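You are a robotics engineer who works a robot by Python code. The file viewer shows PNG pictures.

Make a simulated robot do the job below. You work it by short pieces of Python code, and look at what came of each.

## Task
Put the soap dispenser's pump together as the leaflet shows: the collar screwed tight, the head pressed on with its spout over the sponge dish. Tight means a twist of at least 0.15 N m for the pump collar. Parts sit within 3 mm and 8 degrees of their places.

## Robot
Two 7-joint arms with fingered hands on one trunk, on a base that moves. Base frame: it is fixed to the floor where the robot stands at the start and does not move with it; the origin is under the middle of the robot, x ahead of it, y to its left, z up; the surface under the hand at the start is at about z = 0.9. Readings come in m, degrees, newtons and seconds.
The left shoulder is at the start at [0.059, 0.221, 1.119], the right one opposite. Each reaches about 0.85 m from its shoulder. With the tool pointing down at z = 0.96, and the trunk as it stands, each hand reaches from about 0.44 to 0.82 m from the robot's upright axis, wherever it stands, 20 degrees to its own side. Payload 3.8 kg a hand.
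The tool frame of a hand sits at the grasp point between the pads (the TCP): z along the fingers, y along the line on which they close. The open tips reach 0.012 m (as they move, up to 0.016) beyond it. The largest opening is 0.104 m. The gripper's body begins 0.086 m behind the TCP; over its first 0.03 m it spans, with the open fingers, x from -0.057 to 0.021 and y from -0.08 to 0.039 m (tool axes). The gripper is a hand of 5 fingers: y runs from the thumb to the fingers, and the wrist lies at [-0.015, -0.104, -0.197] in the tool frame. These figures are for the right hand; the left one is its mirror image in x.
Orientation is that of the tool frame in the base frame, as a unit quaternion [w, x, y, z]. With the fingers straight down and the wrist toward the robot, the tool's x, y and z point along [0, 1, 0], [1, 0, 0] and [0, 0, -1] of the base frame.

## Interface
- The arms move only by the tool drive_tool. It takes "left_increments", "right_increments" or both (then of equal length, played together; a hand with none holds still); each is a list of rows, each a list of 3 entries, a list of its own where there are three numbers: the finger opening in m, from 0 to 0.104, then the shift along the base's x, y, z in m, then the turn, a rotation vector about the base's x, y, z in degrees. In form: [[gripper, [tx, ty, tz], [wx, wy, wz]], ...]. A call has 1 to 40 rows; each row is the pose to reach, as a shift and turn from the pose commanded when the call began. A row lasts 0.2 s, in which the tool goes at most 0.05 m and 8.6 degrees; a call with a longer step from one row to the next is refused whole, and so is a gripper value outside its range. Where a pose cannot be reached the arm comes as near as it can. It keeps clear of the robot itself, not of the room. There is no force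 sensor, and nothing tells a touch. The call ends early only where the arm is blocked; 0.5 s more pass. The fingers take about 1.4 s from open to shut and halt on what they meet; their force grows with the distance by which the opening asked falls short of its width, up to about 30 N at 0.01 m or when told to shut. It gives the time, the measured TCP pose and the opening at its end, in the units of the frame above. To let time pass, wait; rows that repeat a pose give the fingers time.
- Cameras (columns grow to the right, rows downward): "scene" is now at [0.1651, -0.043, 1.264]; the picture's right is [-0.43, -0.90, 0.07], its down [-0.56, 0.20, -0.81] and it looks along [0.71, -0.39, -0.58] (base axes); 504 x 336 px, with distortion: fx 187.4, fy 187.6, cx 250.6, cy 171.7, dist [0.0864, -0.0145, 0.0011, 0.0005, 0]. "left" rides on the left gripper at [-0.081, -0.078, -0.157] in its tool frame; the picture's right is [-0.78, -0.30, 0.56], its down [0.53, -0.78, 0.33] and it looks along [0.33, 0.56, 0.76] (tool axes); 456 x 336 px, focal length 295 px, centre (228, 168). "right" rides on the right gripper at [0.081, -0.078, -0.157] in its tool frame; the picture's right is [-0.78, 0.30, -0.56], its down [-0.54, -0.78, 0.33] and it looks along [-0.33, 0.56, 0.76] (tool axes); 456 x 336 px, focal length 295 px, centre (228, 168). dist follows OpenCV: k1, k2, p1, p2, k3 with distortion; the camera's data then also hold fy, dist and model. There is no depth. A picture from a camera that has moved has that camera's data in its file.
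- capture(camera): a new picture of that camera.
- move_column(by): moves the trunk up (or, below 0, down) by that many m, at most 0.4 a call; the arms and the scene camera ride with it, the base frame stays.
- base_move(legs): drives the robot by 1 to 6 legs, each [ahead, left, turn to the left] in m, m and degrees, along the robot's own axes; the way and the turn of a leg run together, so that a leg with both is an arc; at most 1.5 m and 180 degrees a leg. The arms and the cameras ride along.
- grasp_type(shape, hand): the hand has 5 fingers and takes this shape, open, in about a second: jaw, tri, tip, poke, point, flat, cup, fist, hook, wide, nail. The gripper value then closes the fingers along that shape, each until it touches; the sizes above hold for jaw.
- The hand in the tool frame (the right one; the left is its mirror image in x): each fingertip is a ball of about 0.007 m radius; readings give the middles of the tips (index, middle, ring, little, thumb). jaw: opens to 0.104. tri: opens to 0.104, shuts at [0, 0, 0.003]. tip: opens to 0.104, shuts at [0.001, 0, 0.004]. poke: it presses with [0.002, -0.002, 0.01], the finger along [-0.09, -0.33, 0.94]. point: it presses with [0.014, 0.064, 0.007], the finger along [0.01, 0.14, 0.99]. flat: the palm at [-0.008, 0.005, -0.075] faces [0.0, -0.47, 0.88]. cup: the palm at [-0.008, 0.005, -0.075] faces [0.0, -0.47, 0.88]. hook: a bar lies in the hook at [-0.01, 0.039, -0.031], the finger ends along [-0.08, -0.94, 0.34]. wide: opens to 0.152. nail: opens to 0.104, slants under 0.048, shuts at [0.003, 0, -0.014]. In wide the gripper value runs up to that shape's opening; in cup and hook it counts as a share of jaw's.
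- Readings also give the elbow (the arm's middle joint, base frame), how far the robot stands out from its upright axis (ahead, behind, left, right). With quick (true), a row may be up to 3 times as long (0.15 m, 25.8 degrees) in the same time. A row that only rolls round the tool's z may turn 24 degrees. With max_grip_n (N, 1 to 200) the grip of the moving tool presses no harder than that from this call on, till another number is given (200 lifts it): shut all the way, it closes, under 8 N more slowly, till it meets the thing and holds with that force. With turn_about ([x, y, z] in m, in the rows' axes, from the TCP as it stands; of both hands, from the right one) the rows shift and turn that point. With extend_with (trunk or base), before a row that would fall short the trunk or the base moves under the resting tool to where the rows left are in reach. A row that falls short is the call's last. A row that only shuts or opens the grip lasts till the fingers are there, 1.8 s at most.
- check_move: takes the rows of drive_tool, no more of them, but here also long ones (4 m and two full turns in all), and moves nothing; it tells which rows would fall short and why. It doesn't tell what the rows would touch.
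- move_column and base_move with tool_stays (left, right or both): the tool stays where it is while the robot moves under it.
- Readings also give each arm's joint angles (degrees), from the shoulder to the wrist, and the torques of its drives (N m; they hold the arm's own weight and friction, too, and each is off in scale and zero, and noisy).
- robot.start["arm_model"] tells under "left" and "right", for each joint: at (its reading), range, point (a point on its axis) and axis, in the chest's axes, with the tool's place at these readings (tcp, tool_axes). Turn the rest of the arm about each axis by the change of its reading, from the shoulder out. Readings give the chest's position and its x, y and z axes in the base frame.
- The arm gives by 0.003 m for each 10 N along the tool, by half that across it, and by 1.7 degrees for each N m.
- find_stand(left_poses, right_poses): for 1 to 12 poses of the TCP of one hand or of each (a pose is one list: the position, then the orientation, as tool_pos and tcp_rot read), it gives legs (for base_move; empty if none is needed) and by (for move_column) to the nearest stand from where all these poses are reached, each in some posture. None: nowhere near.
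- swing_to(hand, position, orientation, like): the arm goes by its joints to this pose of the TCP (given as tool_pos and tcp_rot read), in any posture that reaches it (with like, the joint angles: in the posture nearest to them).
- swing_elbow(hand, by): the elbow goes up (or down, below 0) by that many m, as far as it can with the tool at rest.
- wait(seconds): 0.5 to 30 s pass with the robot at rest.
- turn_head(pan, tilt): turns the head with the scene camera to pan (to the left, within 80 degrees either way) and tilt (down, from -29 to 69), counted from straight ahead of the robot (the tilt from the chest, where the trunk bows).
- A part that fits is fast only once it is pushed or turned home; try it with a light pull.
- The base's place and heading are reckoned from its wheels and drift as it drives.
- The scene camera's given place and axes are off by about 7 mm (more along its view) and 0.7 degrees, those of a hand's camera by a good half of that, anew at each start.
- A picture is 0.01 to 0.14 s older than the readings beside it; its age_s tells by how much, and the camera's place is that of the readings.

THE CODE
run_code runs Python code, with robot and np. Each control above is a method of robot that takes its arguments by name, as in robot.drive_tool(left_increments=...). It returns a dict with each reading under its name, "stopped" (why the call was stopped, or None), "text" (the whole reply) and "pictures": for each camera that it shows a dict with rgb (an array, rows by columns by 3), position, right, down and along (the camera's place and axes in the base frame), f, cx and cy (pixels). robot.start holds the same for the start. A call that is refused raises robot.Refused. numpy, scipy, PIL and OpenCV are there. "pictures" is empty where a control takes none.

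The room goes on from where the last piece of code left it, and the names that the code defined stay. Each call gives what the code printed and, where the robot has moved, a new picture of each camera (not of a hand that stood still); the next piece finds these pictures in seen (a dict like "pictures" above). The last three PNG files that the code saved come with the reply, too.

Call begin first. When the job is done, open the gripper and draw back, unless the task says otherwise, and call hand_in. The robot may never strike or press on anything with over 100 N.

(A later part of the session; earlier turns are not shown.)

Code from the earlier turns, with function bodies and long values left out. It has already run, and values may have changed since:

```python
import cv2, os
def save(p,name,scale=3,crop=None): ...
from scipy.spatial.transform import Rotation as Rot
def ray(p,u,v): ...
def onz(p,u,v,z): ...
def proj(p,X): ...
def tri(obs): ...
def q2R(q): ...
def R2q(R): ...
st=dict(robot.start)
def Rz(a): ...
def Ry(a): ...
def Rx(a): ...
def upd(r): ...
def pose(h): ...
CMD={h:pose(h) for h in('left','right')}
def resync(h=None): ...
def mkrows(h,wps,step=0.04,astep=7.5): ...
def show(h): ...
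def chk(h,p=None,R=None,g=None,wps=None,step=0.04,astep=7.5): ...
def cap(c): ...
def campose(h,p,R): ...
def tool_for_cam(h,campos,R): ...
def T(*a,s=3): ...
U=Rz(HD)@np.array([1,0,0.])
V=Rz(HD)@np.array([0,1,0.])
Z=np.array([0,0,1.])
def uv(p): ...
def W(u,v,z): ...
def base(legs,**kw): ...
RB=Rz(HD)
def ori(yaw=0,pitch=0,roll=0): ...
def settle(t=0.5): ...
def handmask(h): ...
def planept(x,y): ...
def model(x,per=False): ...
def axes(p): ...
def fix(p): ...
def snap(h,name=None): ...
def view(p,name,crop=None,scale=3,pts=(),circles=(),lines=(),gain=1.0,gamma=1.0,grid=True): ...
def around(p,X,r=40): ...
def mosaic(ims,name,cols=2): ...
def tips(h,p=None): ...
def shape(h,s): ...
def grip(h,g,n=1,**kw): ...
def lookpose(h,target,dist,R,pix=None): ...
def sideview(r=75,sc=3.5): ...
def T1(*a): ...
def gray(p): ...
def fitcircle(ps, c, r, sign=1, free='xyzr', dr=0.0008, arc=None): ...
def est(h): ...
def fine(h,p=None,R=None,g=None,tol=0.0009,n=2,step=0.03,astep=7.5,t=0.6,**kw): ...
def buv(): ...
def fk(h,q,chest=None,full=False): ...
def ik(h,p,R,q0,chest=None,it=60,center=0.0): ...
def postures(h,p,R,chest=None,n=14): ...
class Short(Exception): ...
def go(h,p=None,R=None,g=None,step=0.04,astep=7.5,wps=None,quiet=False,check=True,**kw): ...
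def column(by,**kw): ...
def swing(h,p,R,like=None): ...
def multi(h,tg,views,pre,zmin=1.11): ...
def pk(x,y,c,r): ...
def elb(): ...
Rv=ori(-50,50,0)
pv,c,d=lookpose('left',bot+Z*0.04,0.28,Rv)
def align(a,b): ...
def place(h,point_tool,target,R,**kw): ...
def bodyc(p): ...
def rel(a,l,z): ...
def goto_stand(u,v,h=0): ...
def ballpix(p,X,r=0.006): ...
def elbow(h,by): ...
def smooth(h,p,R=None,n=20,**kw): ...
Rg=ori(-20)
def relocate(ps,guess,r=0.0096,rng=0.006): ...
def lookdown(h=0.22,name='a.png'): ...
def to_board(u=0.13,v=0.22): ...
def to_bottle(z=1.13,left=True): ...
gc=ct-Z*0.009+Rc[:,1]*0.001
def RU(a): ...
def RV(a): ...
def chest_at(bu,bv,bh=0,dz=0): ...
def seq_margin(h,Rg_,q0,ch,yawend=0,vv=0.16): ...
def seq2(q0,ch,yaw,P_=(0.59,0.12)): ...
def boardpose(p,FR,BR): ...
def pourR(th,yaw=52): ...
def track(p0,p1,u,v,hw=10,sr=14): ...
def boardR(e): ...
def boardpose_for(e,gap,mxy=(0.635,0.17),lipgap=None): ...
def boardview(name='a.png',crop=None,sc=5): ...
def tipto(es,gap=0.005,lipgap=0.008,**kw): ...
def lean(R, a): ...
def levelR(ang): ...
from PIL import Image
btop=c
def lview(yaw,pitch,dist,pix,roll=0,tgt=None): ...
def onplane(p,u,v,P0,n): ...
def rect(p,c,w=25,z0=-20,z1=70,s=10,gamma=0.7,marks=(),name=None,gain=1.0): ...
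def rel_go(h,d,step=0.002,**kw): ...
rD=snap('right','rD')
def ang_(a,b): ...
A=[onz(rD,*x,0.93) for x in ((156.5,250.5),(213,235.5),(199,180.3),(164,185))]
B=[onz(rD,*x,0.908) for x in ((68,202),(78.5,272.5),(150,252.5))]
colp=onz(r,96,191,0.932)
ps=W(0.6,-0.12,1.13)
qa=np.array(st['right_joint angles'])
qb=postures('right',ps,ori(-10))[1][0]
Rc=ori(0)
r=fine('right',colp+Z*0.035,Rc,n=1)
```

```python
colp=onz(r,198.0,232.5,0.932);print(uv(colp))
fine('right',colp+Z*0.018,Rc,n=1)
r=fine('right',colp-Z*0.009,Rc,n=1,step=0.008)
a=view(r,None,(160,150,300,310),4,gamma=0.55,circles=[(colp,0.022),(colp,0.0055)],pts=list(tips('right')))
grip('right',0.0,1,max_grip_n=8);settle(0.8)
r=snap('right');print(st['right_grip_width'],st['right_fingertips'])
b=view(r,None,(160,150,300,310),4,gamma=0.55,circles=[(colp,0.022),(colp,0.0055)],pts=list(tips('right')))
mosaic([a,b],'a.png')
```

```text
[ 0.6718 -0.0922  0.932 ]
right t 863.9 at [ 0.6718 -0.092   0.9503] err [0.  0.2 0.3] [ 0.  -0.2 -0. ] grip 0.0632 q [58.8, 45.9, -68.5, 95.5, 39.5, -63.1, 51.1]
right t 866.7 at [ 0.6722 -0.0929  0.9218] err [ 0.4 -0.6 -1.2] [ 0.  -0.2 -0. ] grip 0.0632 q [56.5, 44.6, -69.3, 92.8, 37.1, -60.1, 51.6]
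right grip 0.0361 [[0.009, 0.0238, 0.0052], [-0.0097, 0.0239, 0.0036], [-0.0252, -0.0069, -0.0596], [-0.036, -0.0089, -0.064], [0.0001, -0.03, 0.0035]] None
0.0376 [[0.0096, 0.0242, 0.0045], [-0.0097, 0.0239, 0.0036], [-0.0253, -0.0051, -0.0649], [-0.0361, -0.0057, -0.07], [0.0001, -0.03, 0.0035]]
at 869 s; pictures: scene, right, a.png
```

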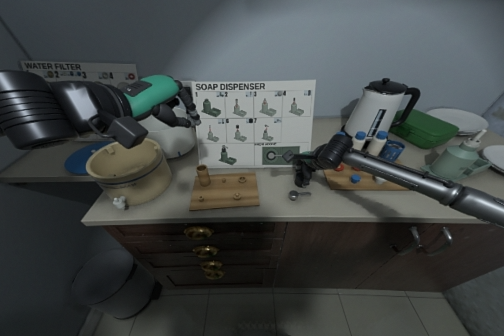

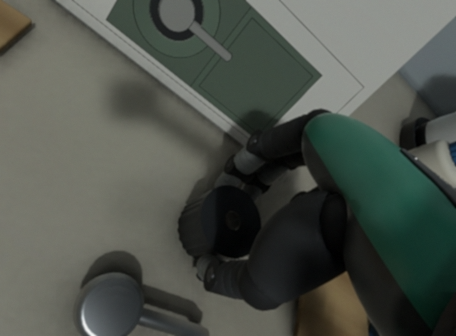

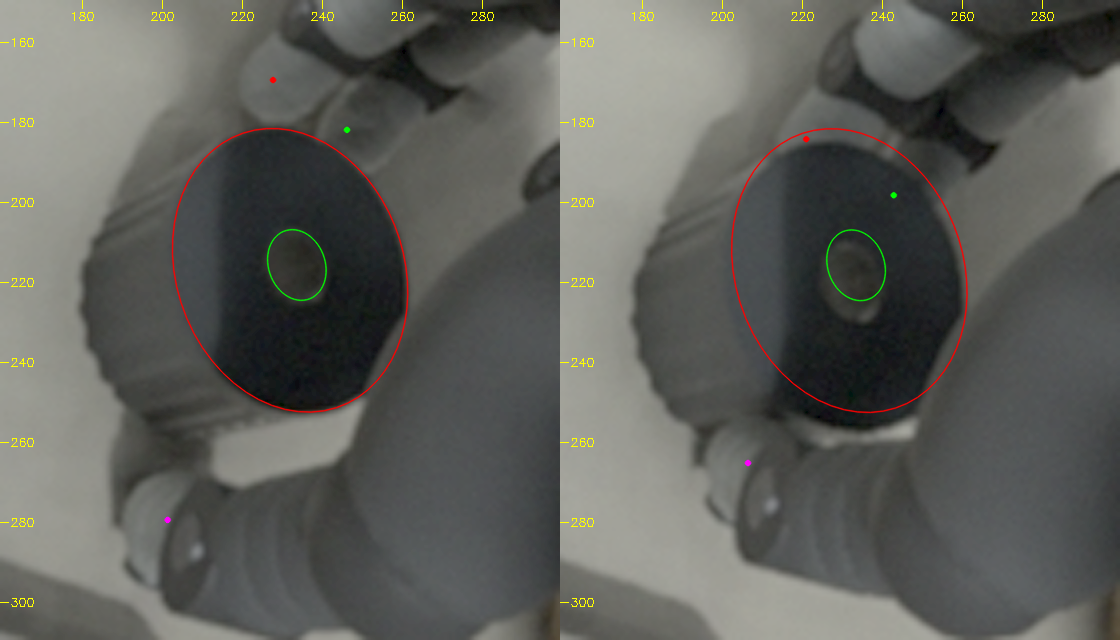

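```python
rel_go('right',Z*0.03,step=0.008);settle(0.5)
r=snap('right');print(st['right_grip_width'])
view(r,'b.png',(160,150,300,310),4,gamma=0.55)
to_bottle(z=1.14,left=False);elb()
print(st['right_grip_width'],st['right_joint angles'],uv(pose('right')[0]))
smooth('right',btop+Z*0.095-U*0.03+V*0.0,ori(-20),n=8,quiet=True)
go('left',wps=[(pv+Z*0.06-U*0.03+V*0.05,Rv,None),(pv+V*0.02,Rv,None)],quiet=True)
settle(0.8)
r=snap('right','rF');l=snap('left','lK')
a=view(r,None,around(r,btop+Z*0.01,40),7,gamma=0.6,circles=[(btop,0.0096),(btop,0.0125),(btop+Z*0.0335,0.0047)])
b=view(l,None,around(l,btop+Z*0.01,40),7,gamma=0.6,circles=[(btop,0.0096),(btop,0.0125),(btop+Z*0.0335,0.0047)])
mosaic([a,b],'a.png')
```

```text
0.0367
base [0.057, -0.2941, -18.5] [0.569, 0.388, 0.561, 0.529]
[  0.1469  -0.2611 -18.5   ]
right elbow [ 0.3432 -0.7155  1.2338] shelf dist 0.3
0.0369 [72.3, 56.5, -57.3, 112.7, 51.7, -94.0, 63.4] [ 0.6605 -0.504   1.139 ]
at 885 s; pictures: scene, right, left, b.png, a.png
```

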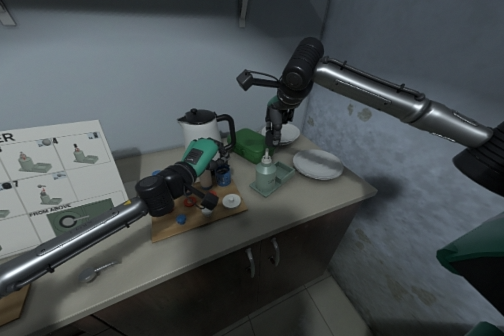

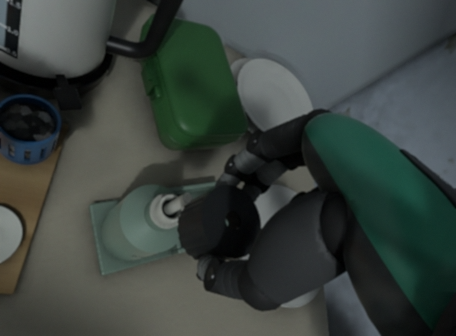

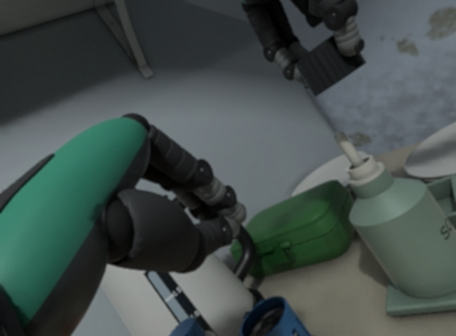

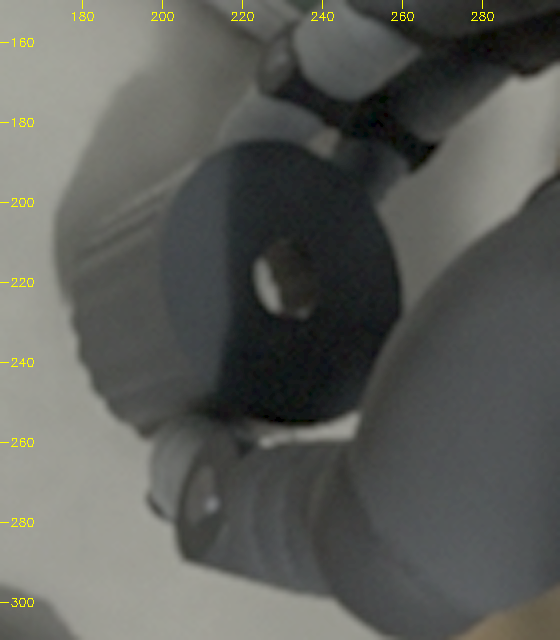

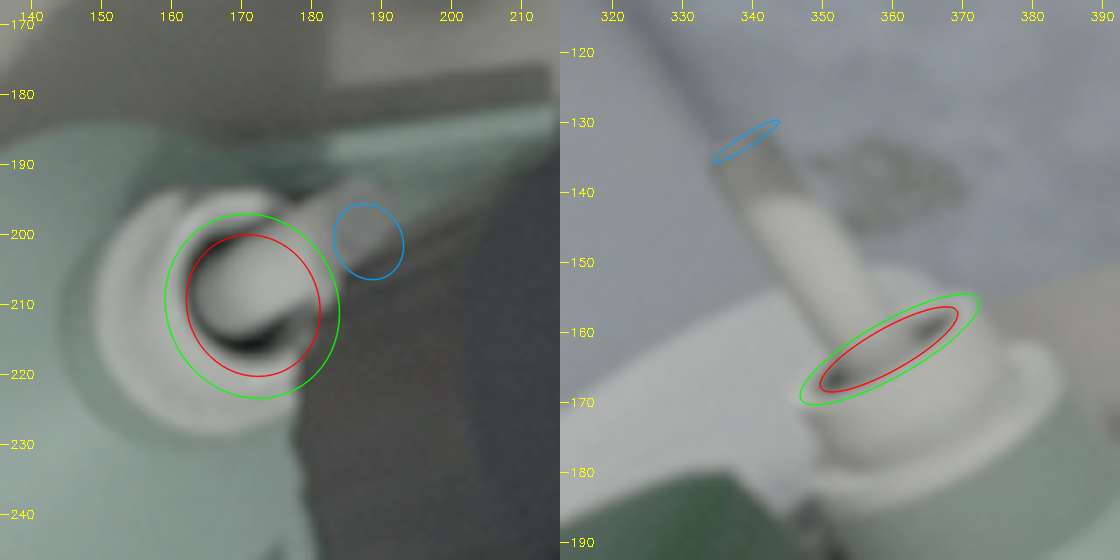

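```python
X=T1((r,171.3,207.5),(l,359.3,162.5));print(uv(X[0]),X[1])
btop=X[0]*[1,1,0]+Z*1.039
ctop=r['tR'].T@(onz(r,231.2,219.0,r['tp'][2]+0.009)-r['tp']);print(ctop)
place('right',ctop,btop+Z*(0.0335+0.032+0.004),Rg,step=0.015)
pA,RA,*_=lview(-80,50,0.3,(332,142));pB,RB_,*_=lview(-20,50,0.28,(345,155))
smooth('left',pA,RA,n=10,quiet=True);settle(0.8);l1=snap('left')
smooth('left',pB,RB_,n=14,quiet=True);settle(0.8);l2=snap('left')
a,e1=rect(l1,btop,w=30,z0=-15,z1=80,marks=(-22,0,22),gamma=0.6);b,e2=rect(l2,btop,w=30,z0=-15,z1=80,marks=(-22,0,22),gamma=0.6)
mosaic([a,b],'a.png')
```

```text
[ 0.6932 -0.5773  1.0386] [0.0011, 0.0011]
[ 0.001  -0.0026 -0.009 ]
right t 888.8 at [ 0.6954 -0.5784  1.0991] err [ 0.1  0.7 -0.4] [-0.  -0.1  0. ] grip 0.0369 q [66.5, 61.6, -56.3, 103.8, 50.1, -82.5, 55.9]
at 896 s; pictures: scene, right, left, a.png
```

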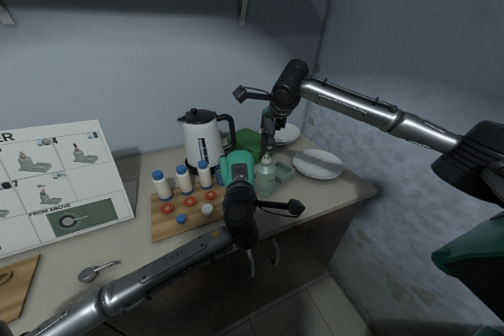

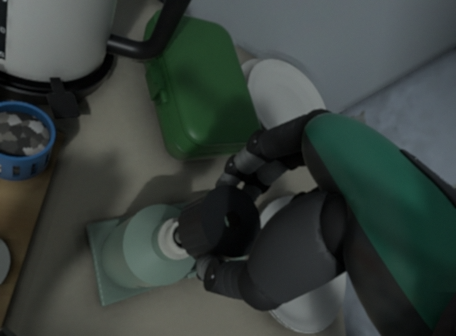

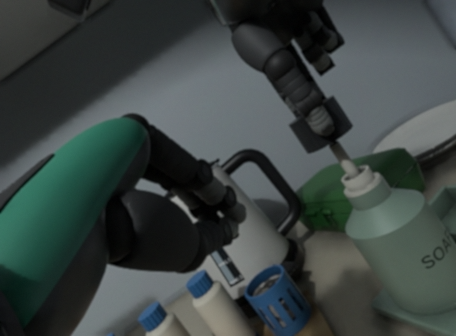

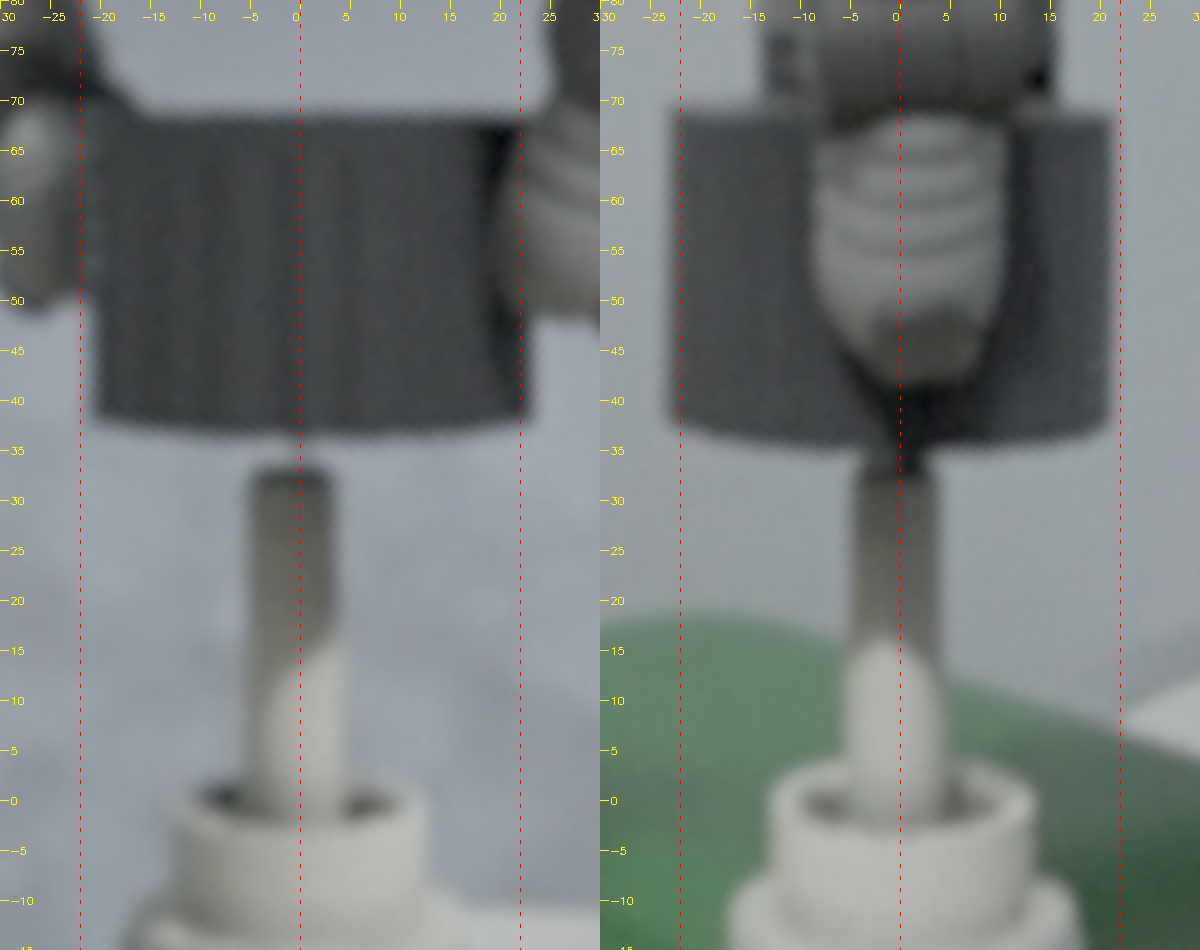

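```python
def hshift(a,b): return np.r_[np.linalg.solve(np.array([e1[:2],e2[:2]]),[a,b])/1000,0]
r=snap('right')
tgt=r['tp']+hshift(-1.8,0.9)-Z*0.027
r=fine('right',tgt,Rg,step=0.005)
l2=snap('left')
smooth('left',pA,RA,n=14,quiet=True);settle(0.8);l1=snap('left')
a,e1=rect(l1,btop,w=30,z0=-35,z1=55,marks=(-22,0,22),gamma=0.6);b,e2=rect(l2,btop,w=30,z0=-35,z1=55,marks=(-22,0,22),gamma=0.6)
mosaic([a,b],'a.png')
view(r,'b.png',(200,185,265,255),10,gamma=0.45)
```

```text
right t 899.2 at [ 0.6959 -0.5804  1.0723] err [-0.8 -0.4  0.2] [-0.1 -0.1  0. ] grip 0.0369 q [63.6, 61.9, -57.2, 103.6, 48.1, -79.4, 57.0]
at 903 s; pictures: scene, right, left, a.png, b.png
```

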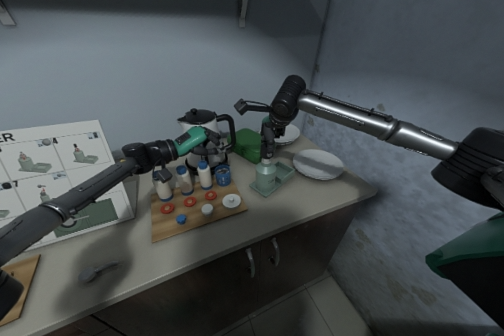

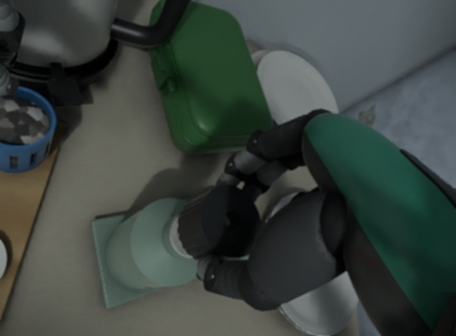

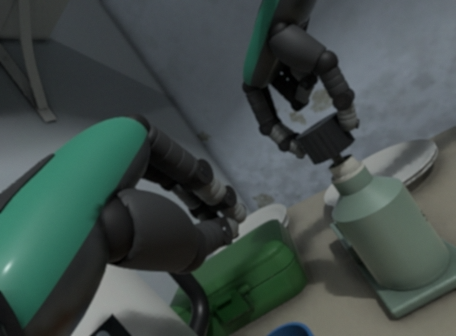

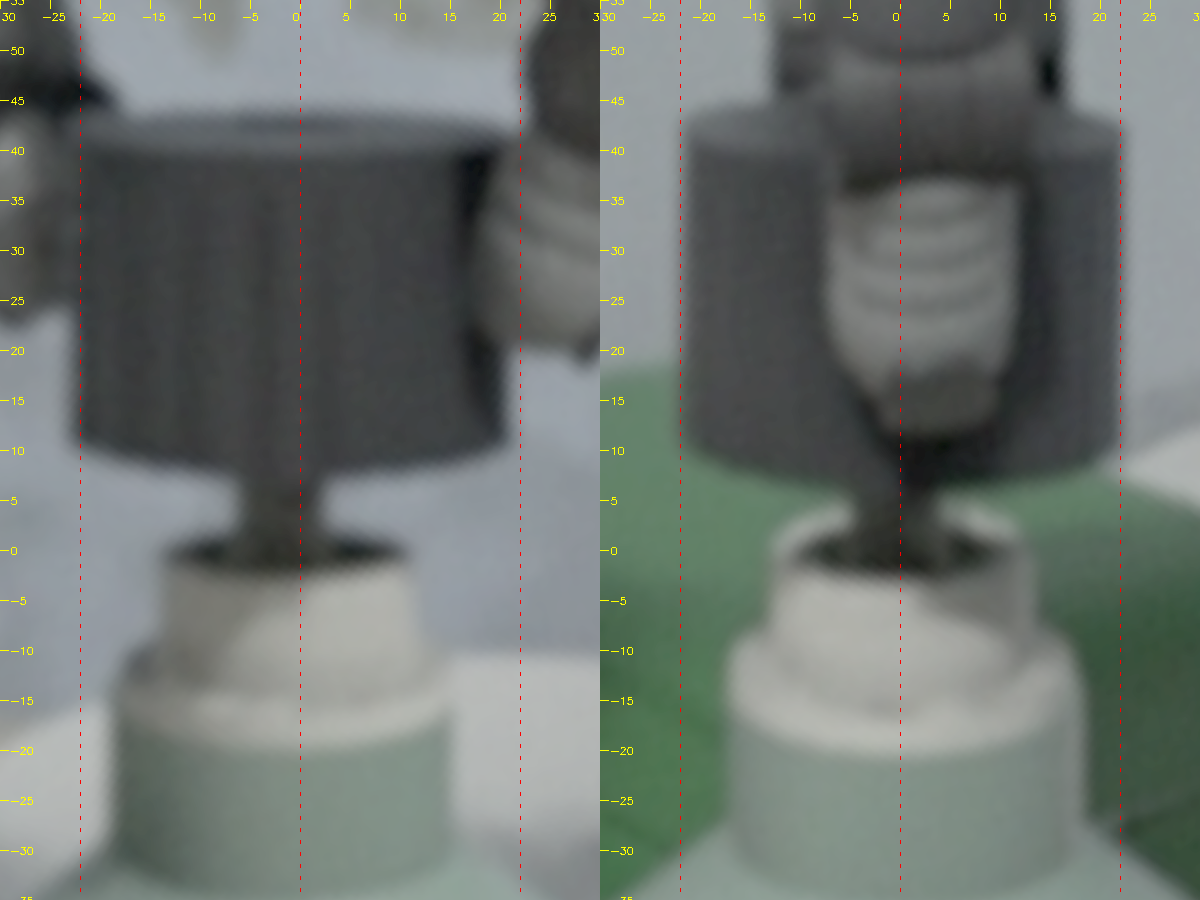

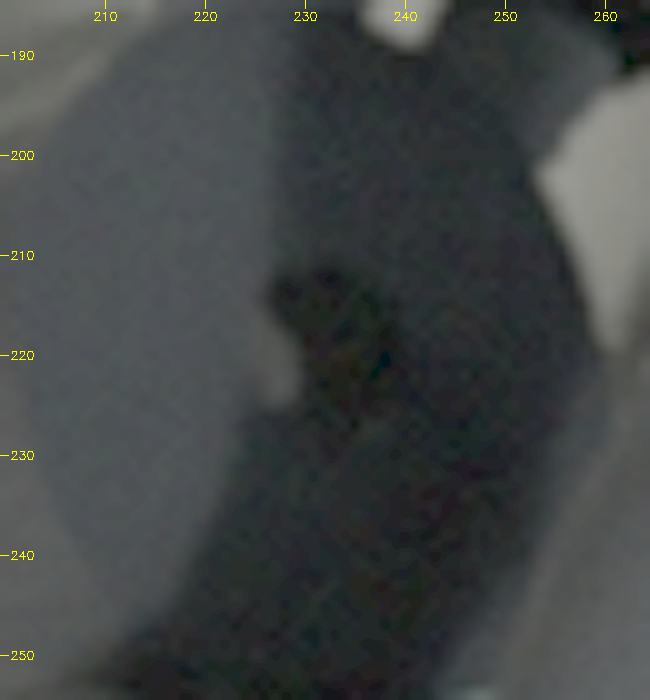

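```python
ims=[];rs=[]
for k in range(2):
    rel_go('right',-Z*0.006+(hshift(-0.4,-0.2) if k==0 else 0),step=0.0015);settle(0.6)
    r=snap('right');l1=snap('left');print(uv(r['tp']+r['tR']@ctop-btop)*1000)
    ims.append(rect(l1,btop,w=30,z0=-35,z1=55,marks=(-22,0,22),gamma=0.6)[0])
    rs.append(view(r,None,(200,185,265,255),8,gamma=0.45))
mosaic(ims,'a.png');mosaic(rs,'b.png')
```

```text
[ 1.3905 -0.2448 36.9329]
[ 2.5121 -0.4775 30.2514]
at 907 s; pictures: scene, right, a.png, b.png
```

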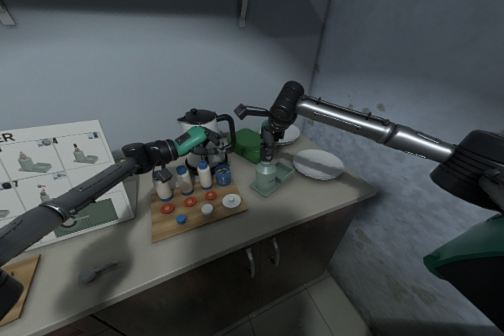

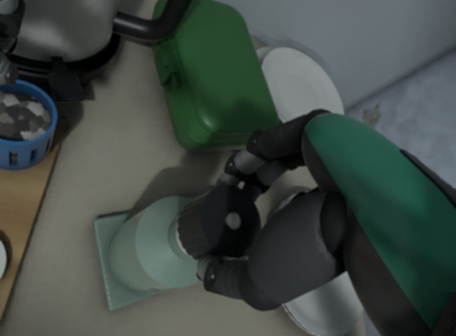

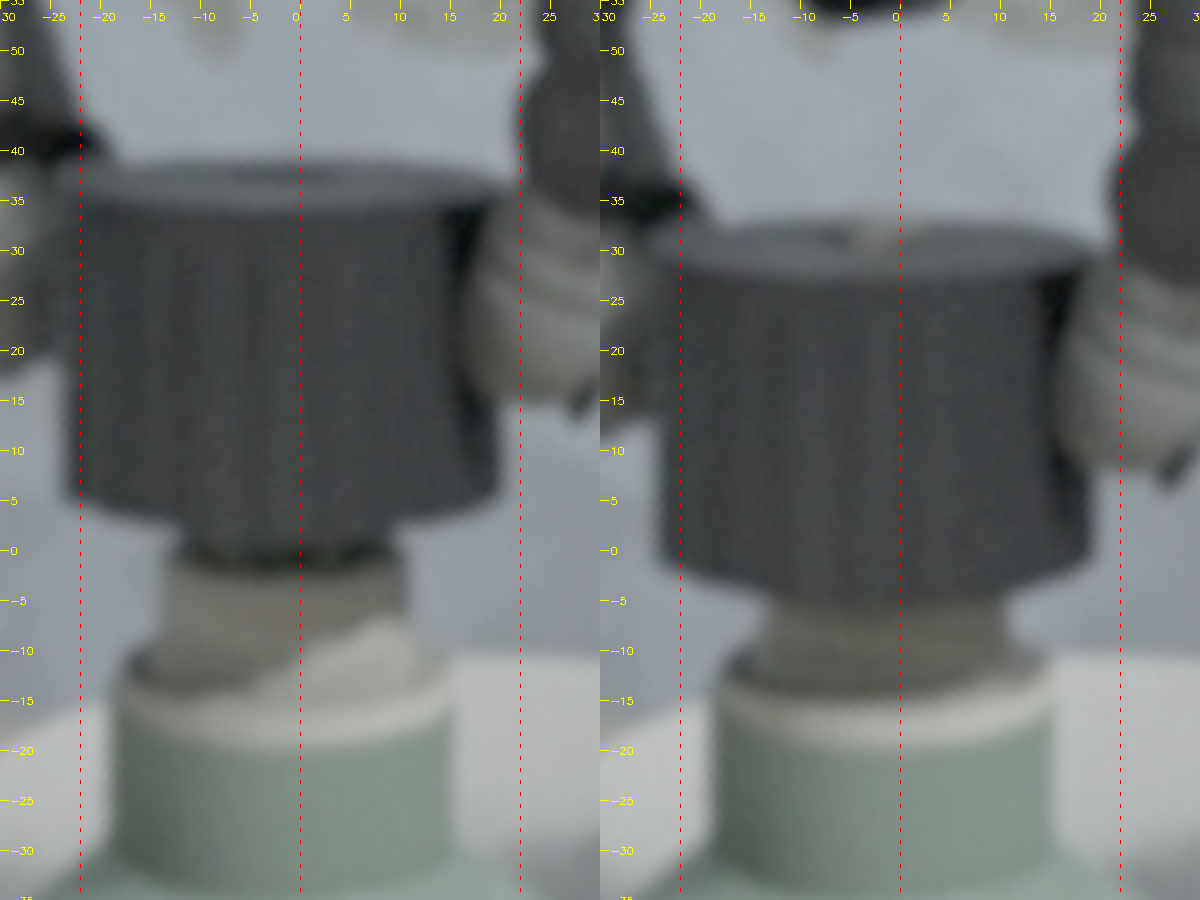

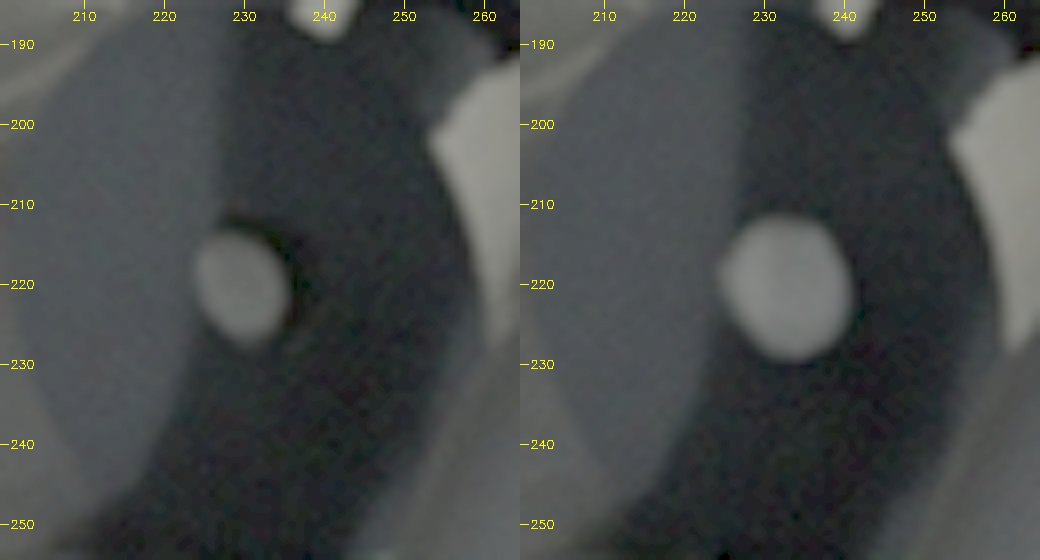

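```python
ims=[]
def colstep(d,**kw):
    rel_go('right',d,step=0.0015);settle(0.6)
    r=snap('right');l1=snap('left');print(uv(r['tp']+r['tR']@ctop-btop)*1000,'cmd-meas z',round((CMD['right'][0]-r['tp'])[2]*1000,1),st['right_joint torques'])
    return rect(l1,btop,w=30,z0=-40,z1=40,s=7,marks=(-22,0,22),gamma=0.6)[0]
ims.append(colstep(-Z*0.009+hshift(0.8,0)))
ims.append(colstep(-Z*0.004))
ims.append(colstep(-Z*0.003))
mosaic(ims,'a.png',cols=3)
```

```text
[ 0.0611  0.3641 21.0311] cmd-meas z 0.1 [10.9, 3.69, 6.15, 0.55, -0.91, 0.35, 0.06]
[ 1.0139  0.8362 18.0979] cmd-meas z -1.0 [11.0, 3.35, 5.82, 0.82, -0.82, 0.38, 0.13]
[ 0.4522  0.8556 14.3407] cmd-meas z -0.2 [9.33, 2.75, 5.01, 1.25, -0.09, 0.26, 0.06]
at 912 s; pictures: scene, right, a.png
```

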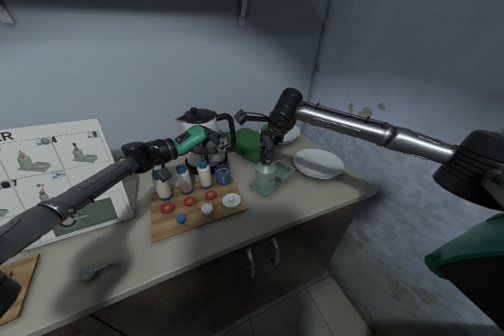

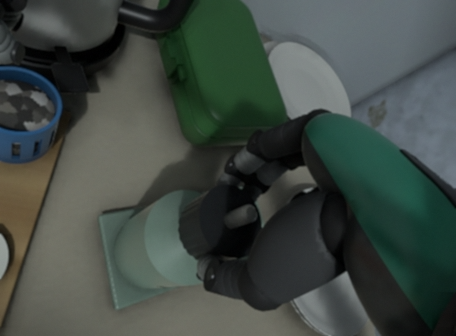

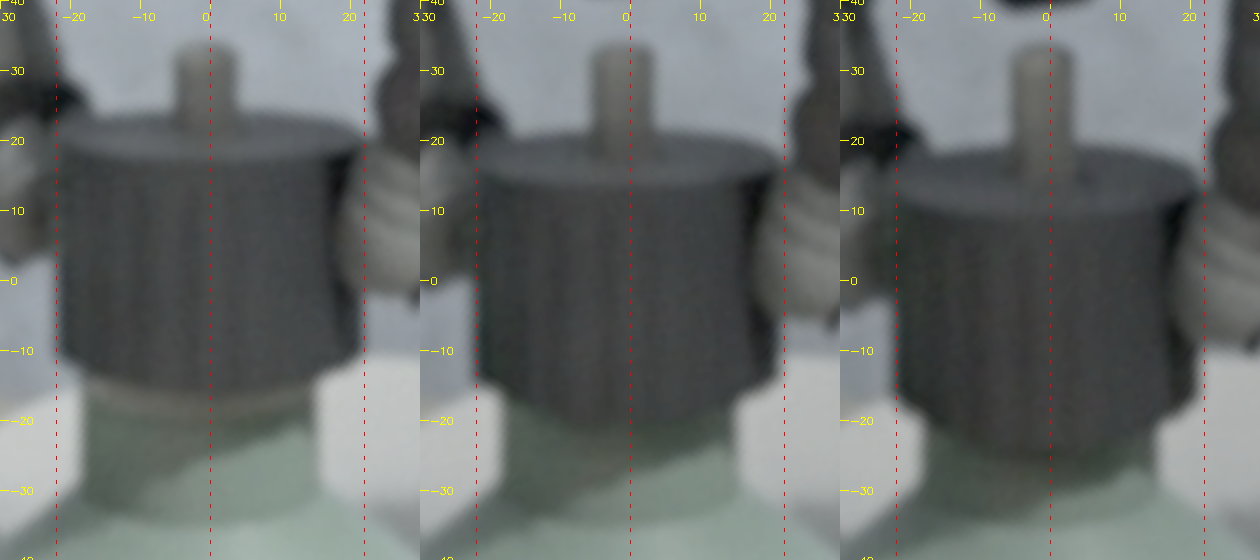

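```python
l1=snap('left')
smooth('left',pB,RB_,n=14,quiet=True);settle(0.8);l2=snap('left')
a,e1=rect(l1,btop,w=30,z0=-40,z1=40,marks=(-22,0,22),gamma=0.6);b,e2=rect(l2,btop,w=30,z0=-40,z1=40,marks=(-22,0,22),gamma=0.6)
mosaic([a,b],'a.png')
```

```text
at 916 s; pictures: scene, left, a.png
```

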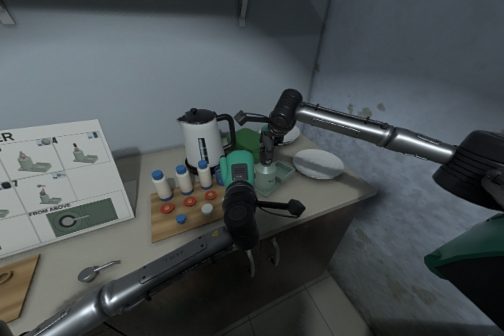

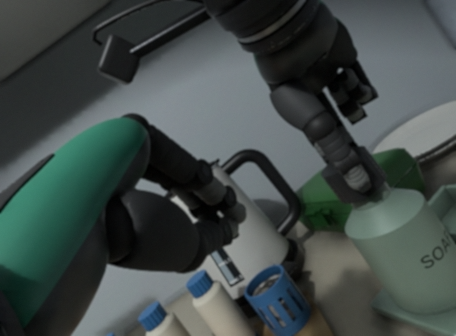

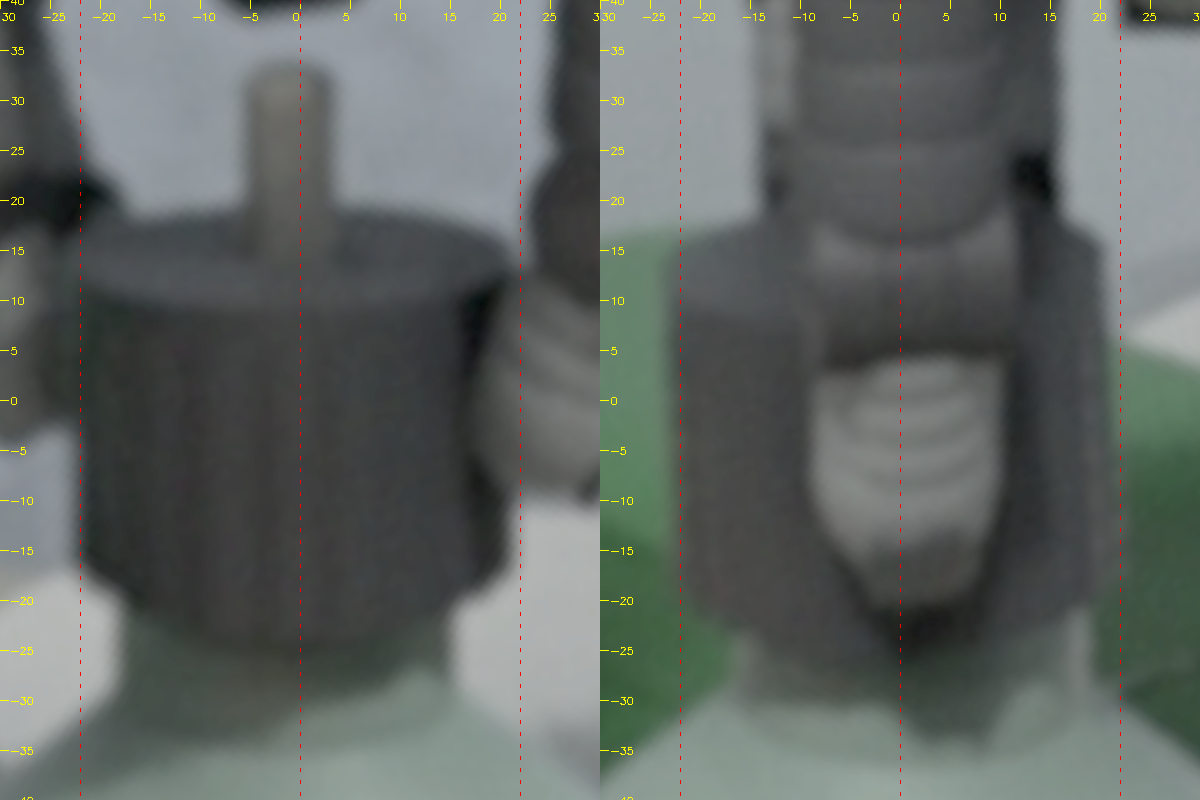

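```python
rel_go('right',Z*0.002,step=0.001);settle(0.4)
r=snap('right')
# straighten by 3 deg about the collar's middle and shift
axis_=np.cross(Z,e2)   # positive turn leans the top toward +e2
Rcur=CMD['right'][1];Rn=Rot.from_rotvec(axis_*np.radians(3)).as_matrix()@Rcur
cm=ctop+np.array([0,0,0.015])
pn=CMD['right'][0]+Rcur@cm+hshift(-0.5,2.2)-Rn@cm
go('right',pn,Rn,step=0.001,astep=1,quiet=True);settle(0.6)
def colstep(d,**kw):
    if np.linalg.norm(d)>0: rel_go('right',d,step=0.0015);settle(0.6)
    r=snap('right');l1=snap('left');print(uv(r['tp']+r['tR']@ctop-btop)*1000,'cmd-meas z',round((CMD['right'][0]-r['tp'])[2]*1000,1),st['right_joint torques'])
    return rect(l1,btop,w=30,z0=-40,z1=40,s=8,marks=(-22,0,22),gamma=0.6)[0]
ims=[colstep(Z*0),colstep(-Z*0.004)]
mosaic(ims,'a.png')
```

```text
Traceback (most recent call last):
  File "code159", line 1, in <module>
    rel_go('right',Z*0.002,step=0.001);settle(0.4)
                                       ~~~~~~^^^^^
  File "code20", line 2, in settle
    def settle(t=0.5): return upd(robot.wait(seconds=t))
                                  ~~~~~~~~~~^^^^^^^^^^^
Refused: 0.4 is not a number from 0.5 to 30
at 917 s; pictures: scene
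```

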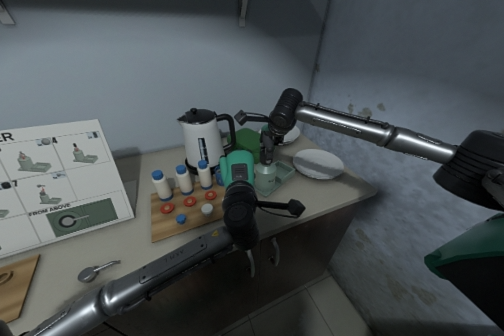

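```python
settle(0.5)
axis_=np.cross(Z,e2)   # positive turn leans the top toward +e2
Rcur=CMD['right'][1];Rn=Rot.from_rotvec(axis_*np.radians(3)).as_matrix()@Rcur
cm=ctop+np.array([0,0,0.015])
pn=CMD['right'][0]+Rcur@cm+hshift(-0.5,2.2)-Rn@cm
go('right',pn,Rn,step=0.001,astep=1,quiet=True);settle(0.6)
def colstep(d,**kw):
    if np.linalg.norm(d)>0: rel_go('right',d,step=0.0015);settle(0.6)
    r=snap('right');l1=snap('left');print(uv(r['tp']+r['tR']@ctop-btop)*1000,'cmd-meas z',round((CMD['right'][0]-r['tp'])[2]*1000,1),st['right_joint torques'])
    return rect(l1,btop,w=30,z0=-40,z1=40,s=8,marks=(-22,0,22),gamma=0.6)[0]
ims=[colstep(Z*0),colstep(-Z*0.004)]
mosaic(ims,'a.png')
```

```text
[ 0.1709 -3.2466 16.1315] cmd-meas z -0.0 [10.87, 3.53, 6.27, 0.5, -0.84, 0.37, 0.09]
[ 1.1012 -3.9593 11.742 ] cmd-meas z 0.3 [10.88, 4.33, 6.16, 0.66, -1.1, 0.37, 0.08]
at 920 s; pictures: scene, right, a.png
```

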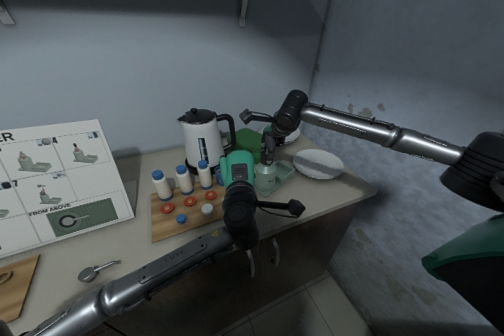

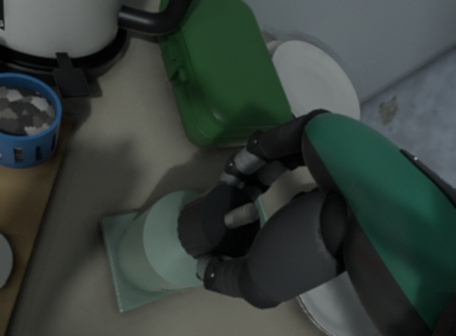

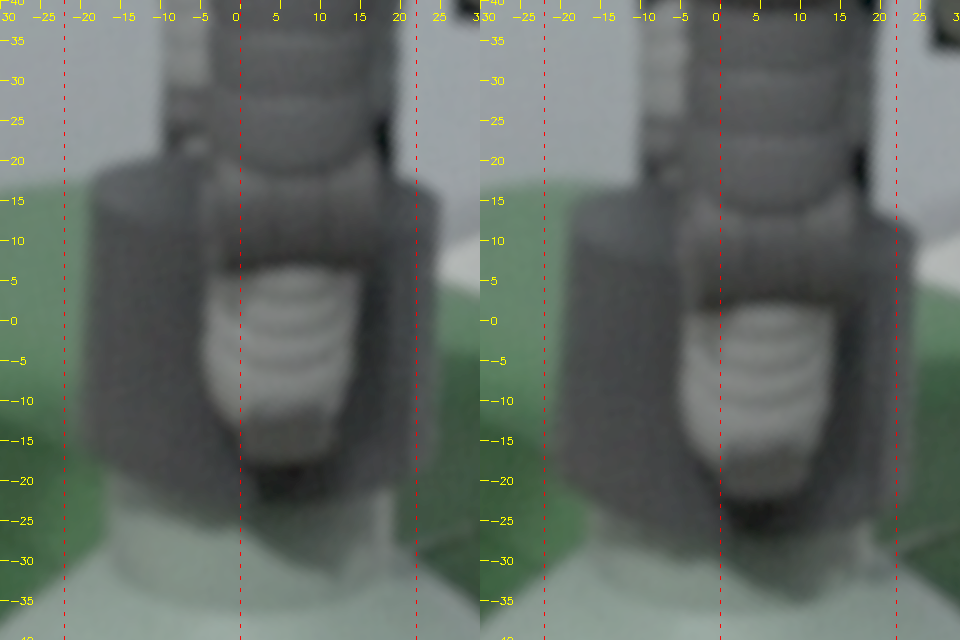

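```python
Rcur=CMD['right'][1];Rn=Rg
pn=CMD['right'][0]+Rcur@cm+hshift(0,-1.0)-Rn@cm
go('right',pn,Rn,step=0.001,astep=1,quiet=True);settle(0.6)
ims=[colstep(Z*0),colstep(-Z*0.002),colstep(-Z*0.002)]
mosaic(ims,'a.png',cols=3)
```

```text
[ 1.5166 -2.7742 12.5979] cmd-meas z -0.5 [11.39, 4.23, 6.1, 0.74, -1.01, 0.32, 0.08]
[ 1.669  -1.4416 10.3292] cmd-meas z -0.2 [10.1, 2.26, 5.51, 1.23, -0.16, 0.27, 0.06]
[ 1.9641 -1.382  10.4384] cmd-meas z -2.3 [8.79, 2.73, 4.91, 0.65, -0.07, 0.18, 0.13]
at 925 s; pictures: scene, right, a.png
```

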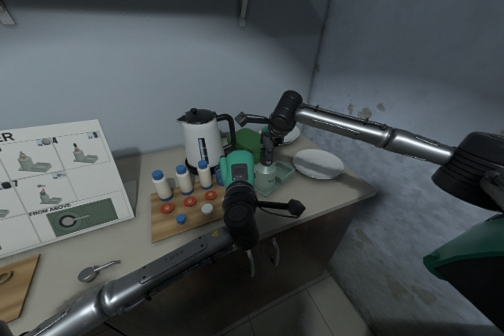

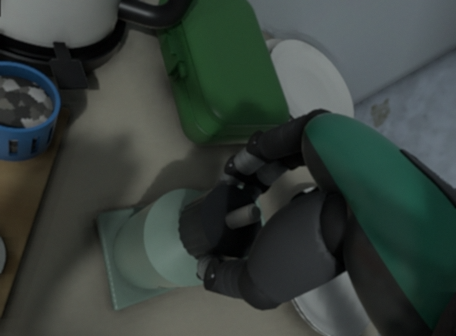

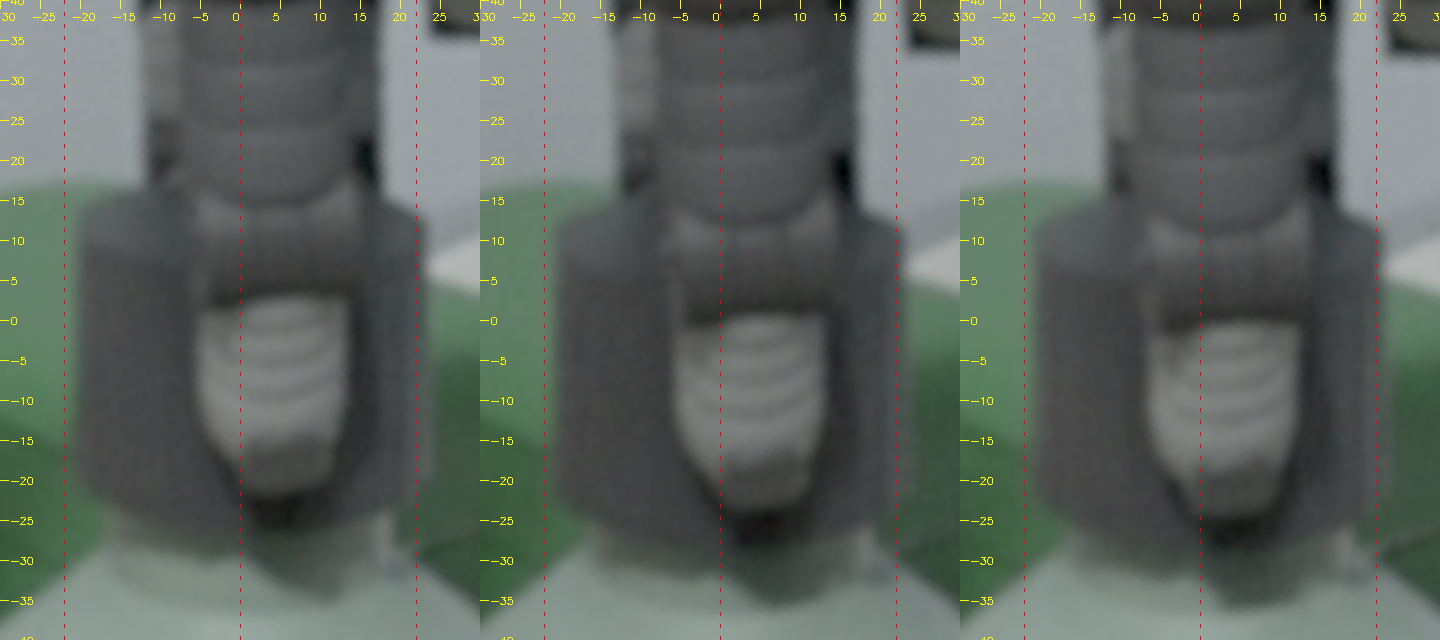

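```python
def turn_wps(C,pt,yaw0,yaw1,dz=0,da=7.5):
    n=max(1,int(np.ceil(abs(yaw1-yaw0)/da)));w=[]
    for i in range(1,n+1):
        R_=ori(yaw0+(yaw1-yaw0)*i/n);w.append((C+Z*dz*i/n-R_@pt,R_,None))
    return w
C=CMD['right'][0]+CMD['right'][1]@ctop
print(chk('right',wps=turn_wps(C,ctop,-20,-140)))
print(chk('right',wps=turn_wps(C,ctop,-20,80)))
print(st["right joints allow a turn about the tool's z of"])
q=np.array(st['right_joint angles'])
for y in (60,40,20,0,-20,-40,-60,-80,-100,-120):
    o=ik('right',C,ori(y),q);print(y,np.round(o[0]),round(o[1],4),round(o[2]),uv(o[3]))
```

```text
every row is in reach
every row is in reach
[130.0, -140.0]
60 [ 66.  59. -58.  75. 103. -71. -51.] 0.0 44 [ 0.3302 -0.7186  1.2179]
40 [ 64.  64. -59.  87.  93. -61. -25.] 0.0 54 [ 0.3053 -0.7351  1.2225]
20 [ 62.  67. -59.  96.  76. -57.   6.] 0.0 48 [ 0.2932 -0.7419  1.2253]
0 [ 62.  66. -60. 101.  59. -64.  35.] 0.0 43 [ 0.296  -0.7399  1.222 ]
-20 [ 63.  62. -60. 103.  47. -76.  59.] 0.0 39 [ 0.3122 -0.7293  1.2147]
-40 [ 64.  56. -61. 101.  40. -90.  77.] 0.0 25 [ 0.3368 -0.7105  1.2062]
-60 [  66.   49.  -61.   95.   36. -104.   92.] 0.0 11 [ 0.3637 -0.6848  1.1984]
-80 [  67.   41.  -60.   85.   34. -115.  106.] 0.0001 0 [ 0.3884 -0.6549  1.193 ]
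-100 [  83.   38.  -83.   74.   55. -115.  129.] 0.0027 0 [ 0.4133 -0.6387  1.2469]
-120 [  91.   31.  -96.   59.   72. -115.  144.] 0.0033 0 [ 0.432  -0.6085  1.2745]
at 925 s; pictures: scene
```

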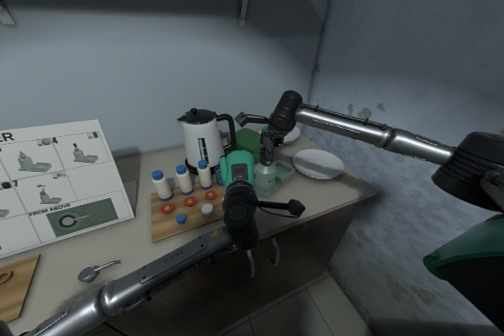

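```python
def topmap(p,z,u0,u1,v0,v1,s=2.5,name=None,pts=(),gamma=0.7):
    us=np.arange(u1,u0,-1e-3/s);vs=np.arange(v1,v0,-1e-3/s)
    VV,UU=np.meshgrid(vs,us);P=UU[...,None]*U+VV[...,None]*V+Z*z+W(0,0,0)
    u=proj(p,P.reshape(-1,3)).reshape(*UU.shape,2).astype(np.float32)
    im=cv2.remap(np.ascontiguousarray(p['rgb']),u[...,0],u[...,1],cv2.INTER_CUBIC)
    im=np.ascontiguousarray((255*(im/255.)**gamma).astype(np.uint8))
    for v in np.arange(np.ceil(v0*20)/20,v1,0.05):
        X=int((v1-v)*1000*s);cv2.line(im,(X,0),(X,im.shape[0]),(255,255,0),1);cv2.putText(im,'%.2f'%v,(X+2,12),0,0.4,(255,255,0),1)
    for u_ in np.arange(np.ceil(u0*20)/20,u1,0.05):
        Y=int((u1-u_)*1000*s);cv2.line(im,(0,Y),(im.shape[1],Y),(255,255,0),1);cv2.putText(im,'%.2f'%u_,(2,Y-2),0,0.4,(255,255,0),1)
    if name: Image.fromarray(im).save(name)
    return im
topmap(rD,0.91,0.52,0.86,-0.78,-0.38,name='a.png')
def lside(phi,down=0):
    z=Rz(phi)@U;x=-Z;y=np.cross(z,x);R_=np.c_[x,y,z]
    return Rot.from_rotvec(y*np.radians(down)).as_matrix()@R_
print(np.round(RB.T@lside(-45,10),2))
bc=btop*[1,1,0]
for phi in (-20,-35,-50,-65):
  for dn in (0,12):
    R_=lside(phi,dn);p_=bc+Z*0.975
    o=postures('left',p_,R_,n=8)
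    print(phi,dn,'wrist',uv(p_+R_@np.array([0.015,-0.104,-0.197])).round(3),[(np.round(a[0]).astype(int).tolist(),round(a[1]),uv(a[2]).round(2).tolist()) for a in o[:2]])
```

```text
[[-0.12  0.71  0.7 ]
 [ 0.12  0.71 -0.7 ]
 [-0.98  0.   -0.17]]
-20 0 wrist [ 0.472 -0.608  0.96 ] []
-20 12 wrist [ 0.474 -0.608  1.001] []
-35 0 wrist [ 0.472 -0.549  0.96 ] []
-35 12 wrist [ 0.473 -0.55   1.001] []
-50 0 wrist [ 0.487 -0.493  0.96 ] []
-50 12 wrist [ 0.488 -0.494  1.001] []
-65 0 wrist [ 0.516 -0.443  0.96 ] []
-65 12 wrist [ 0.516 -0.444  1.001] [([63, -22, -110, 42, -25, -44, -161], 1, [0.39, -0.17, 1.15])]
at 925 s; pictures: a.png
```

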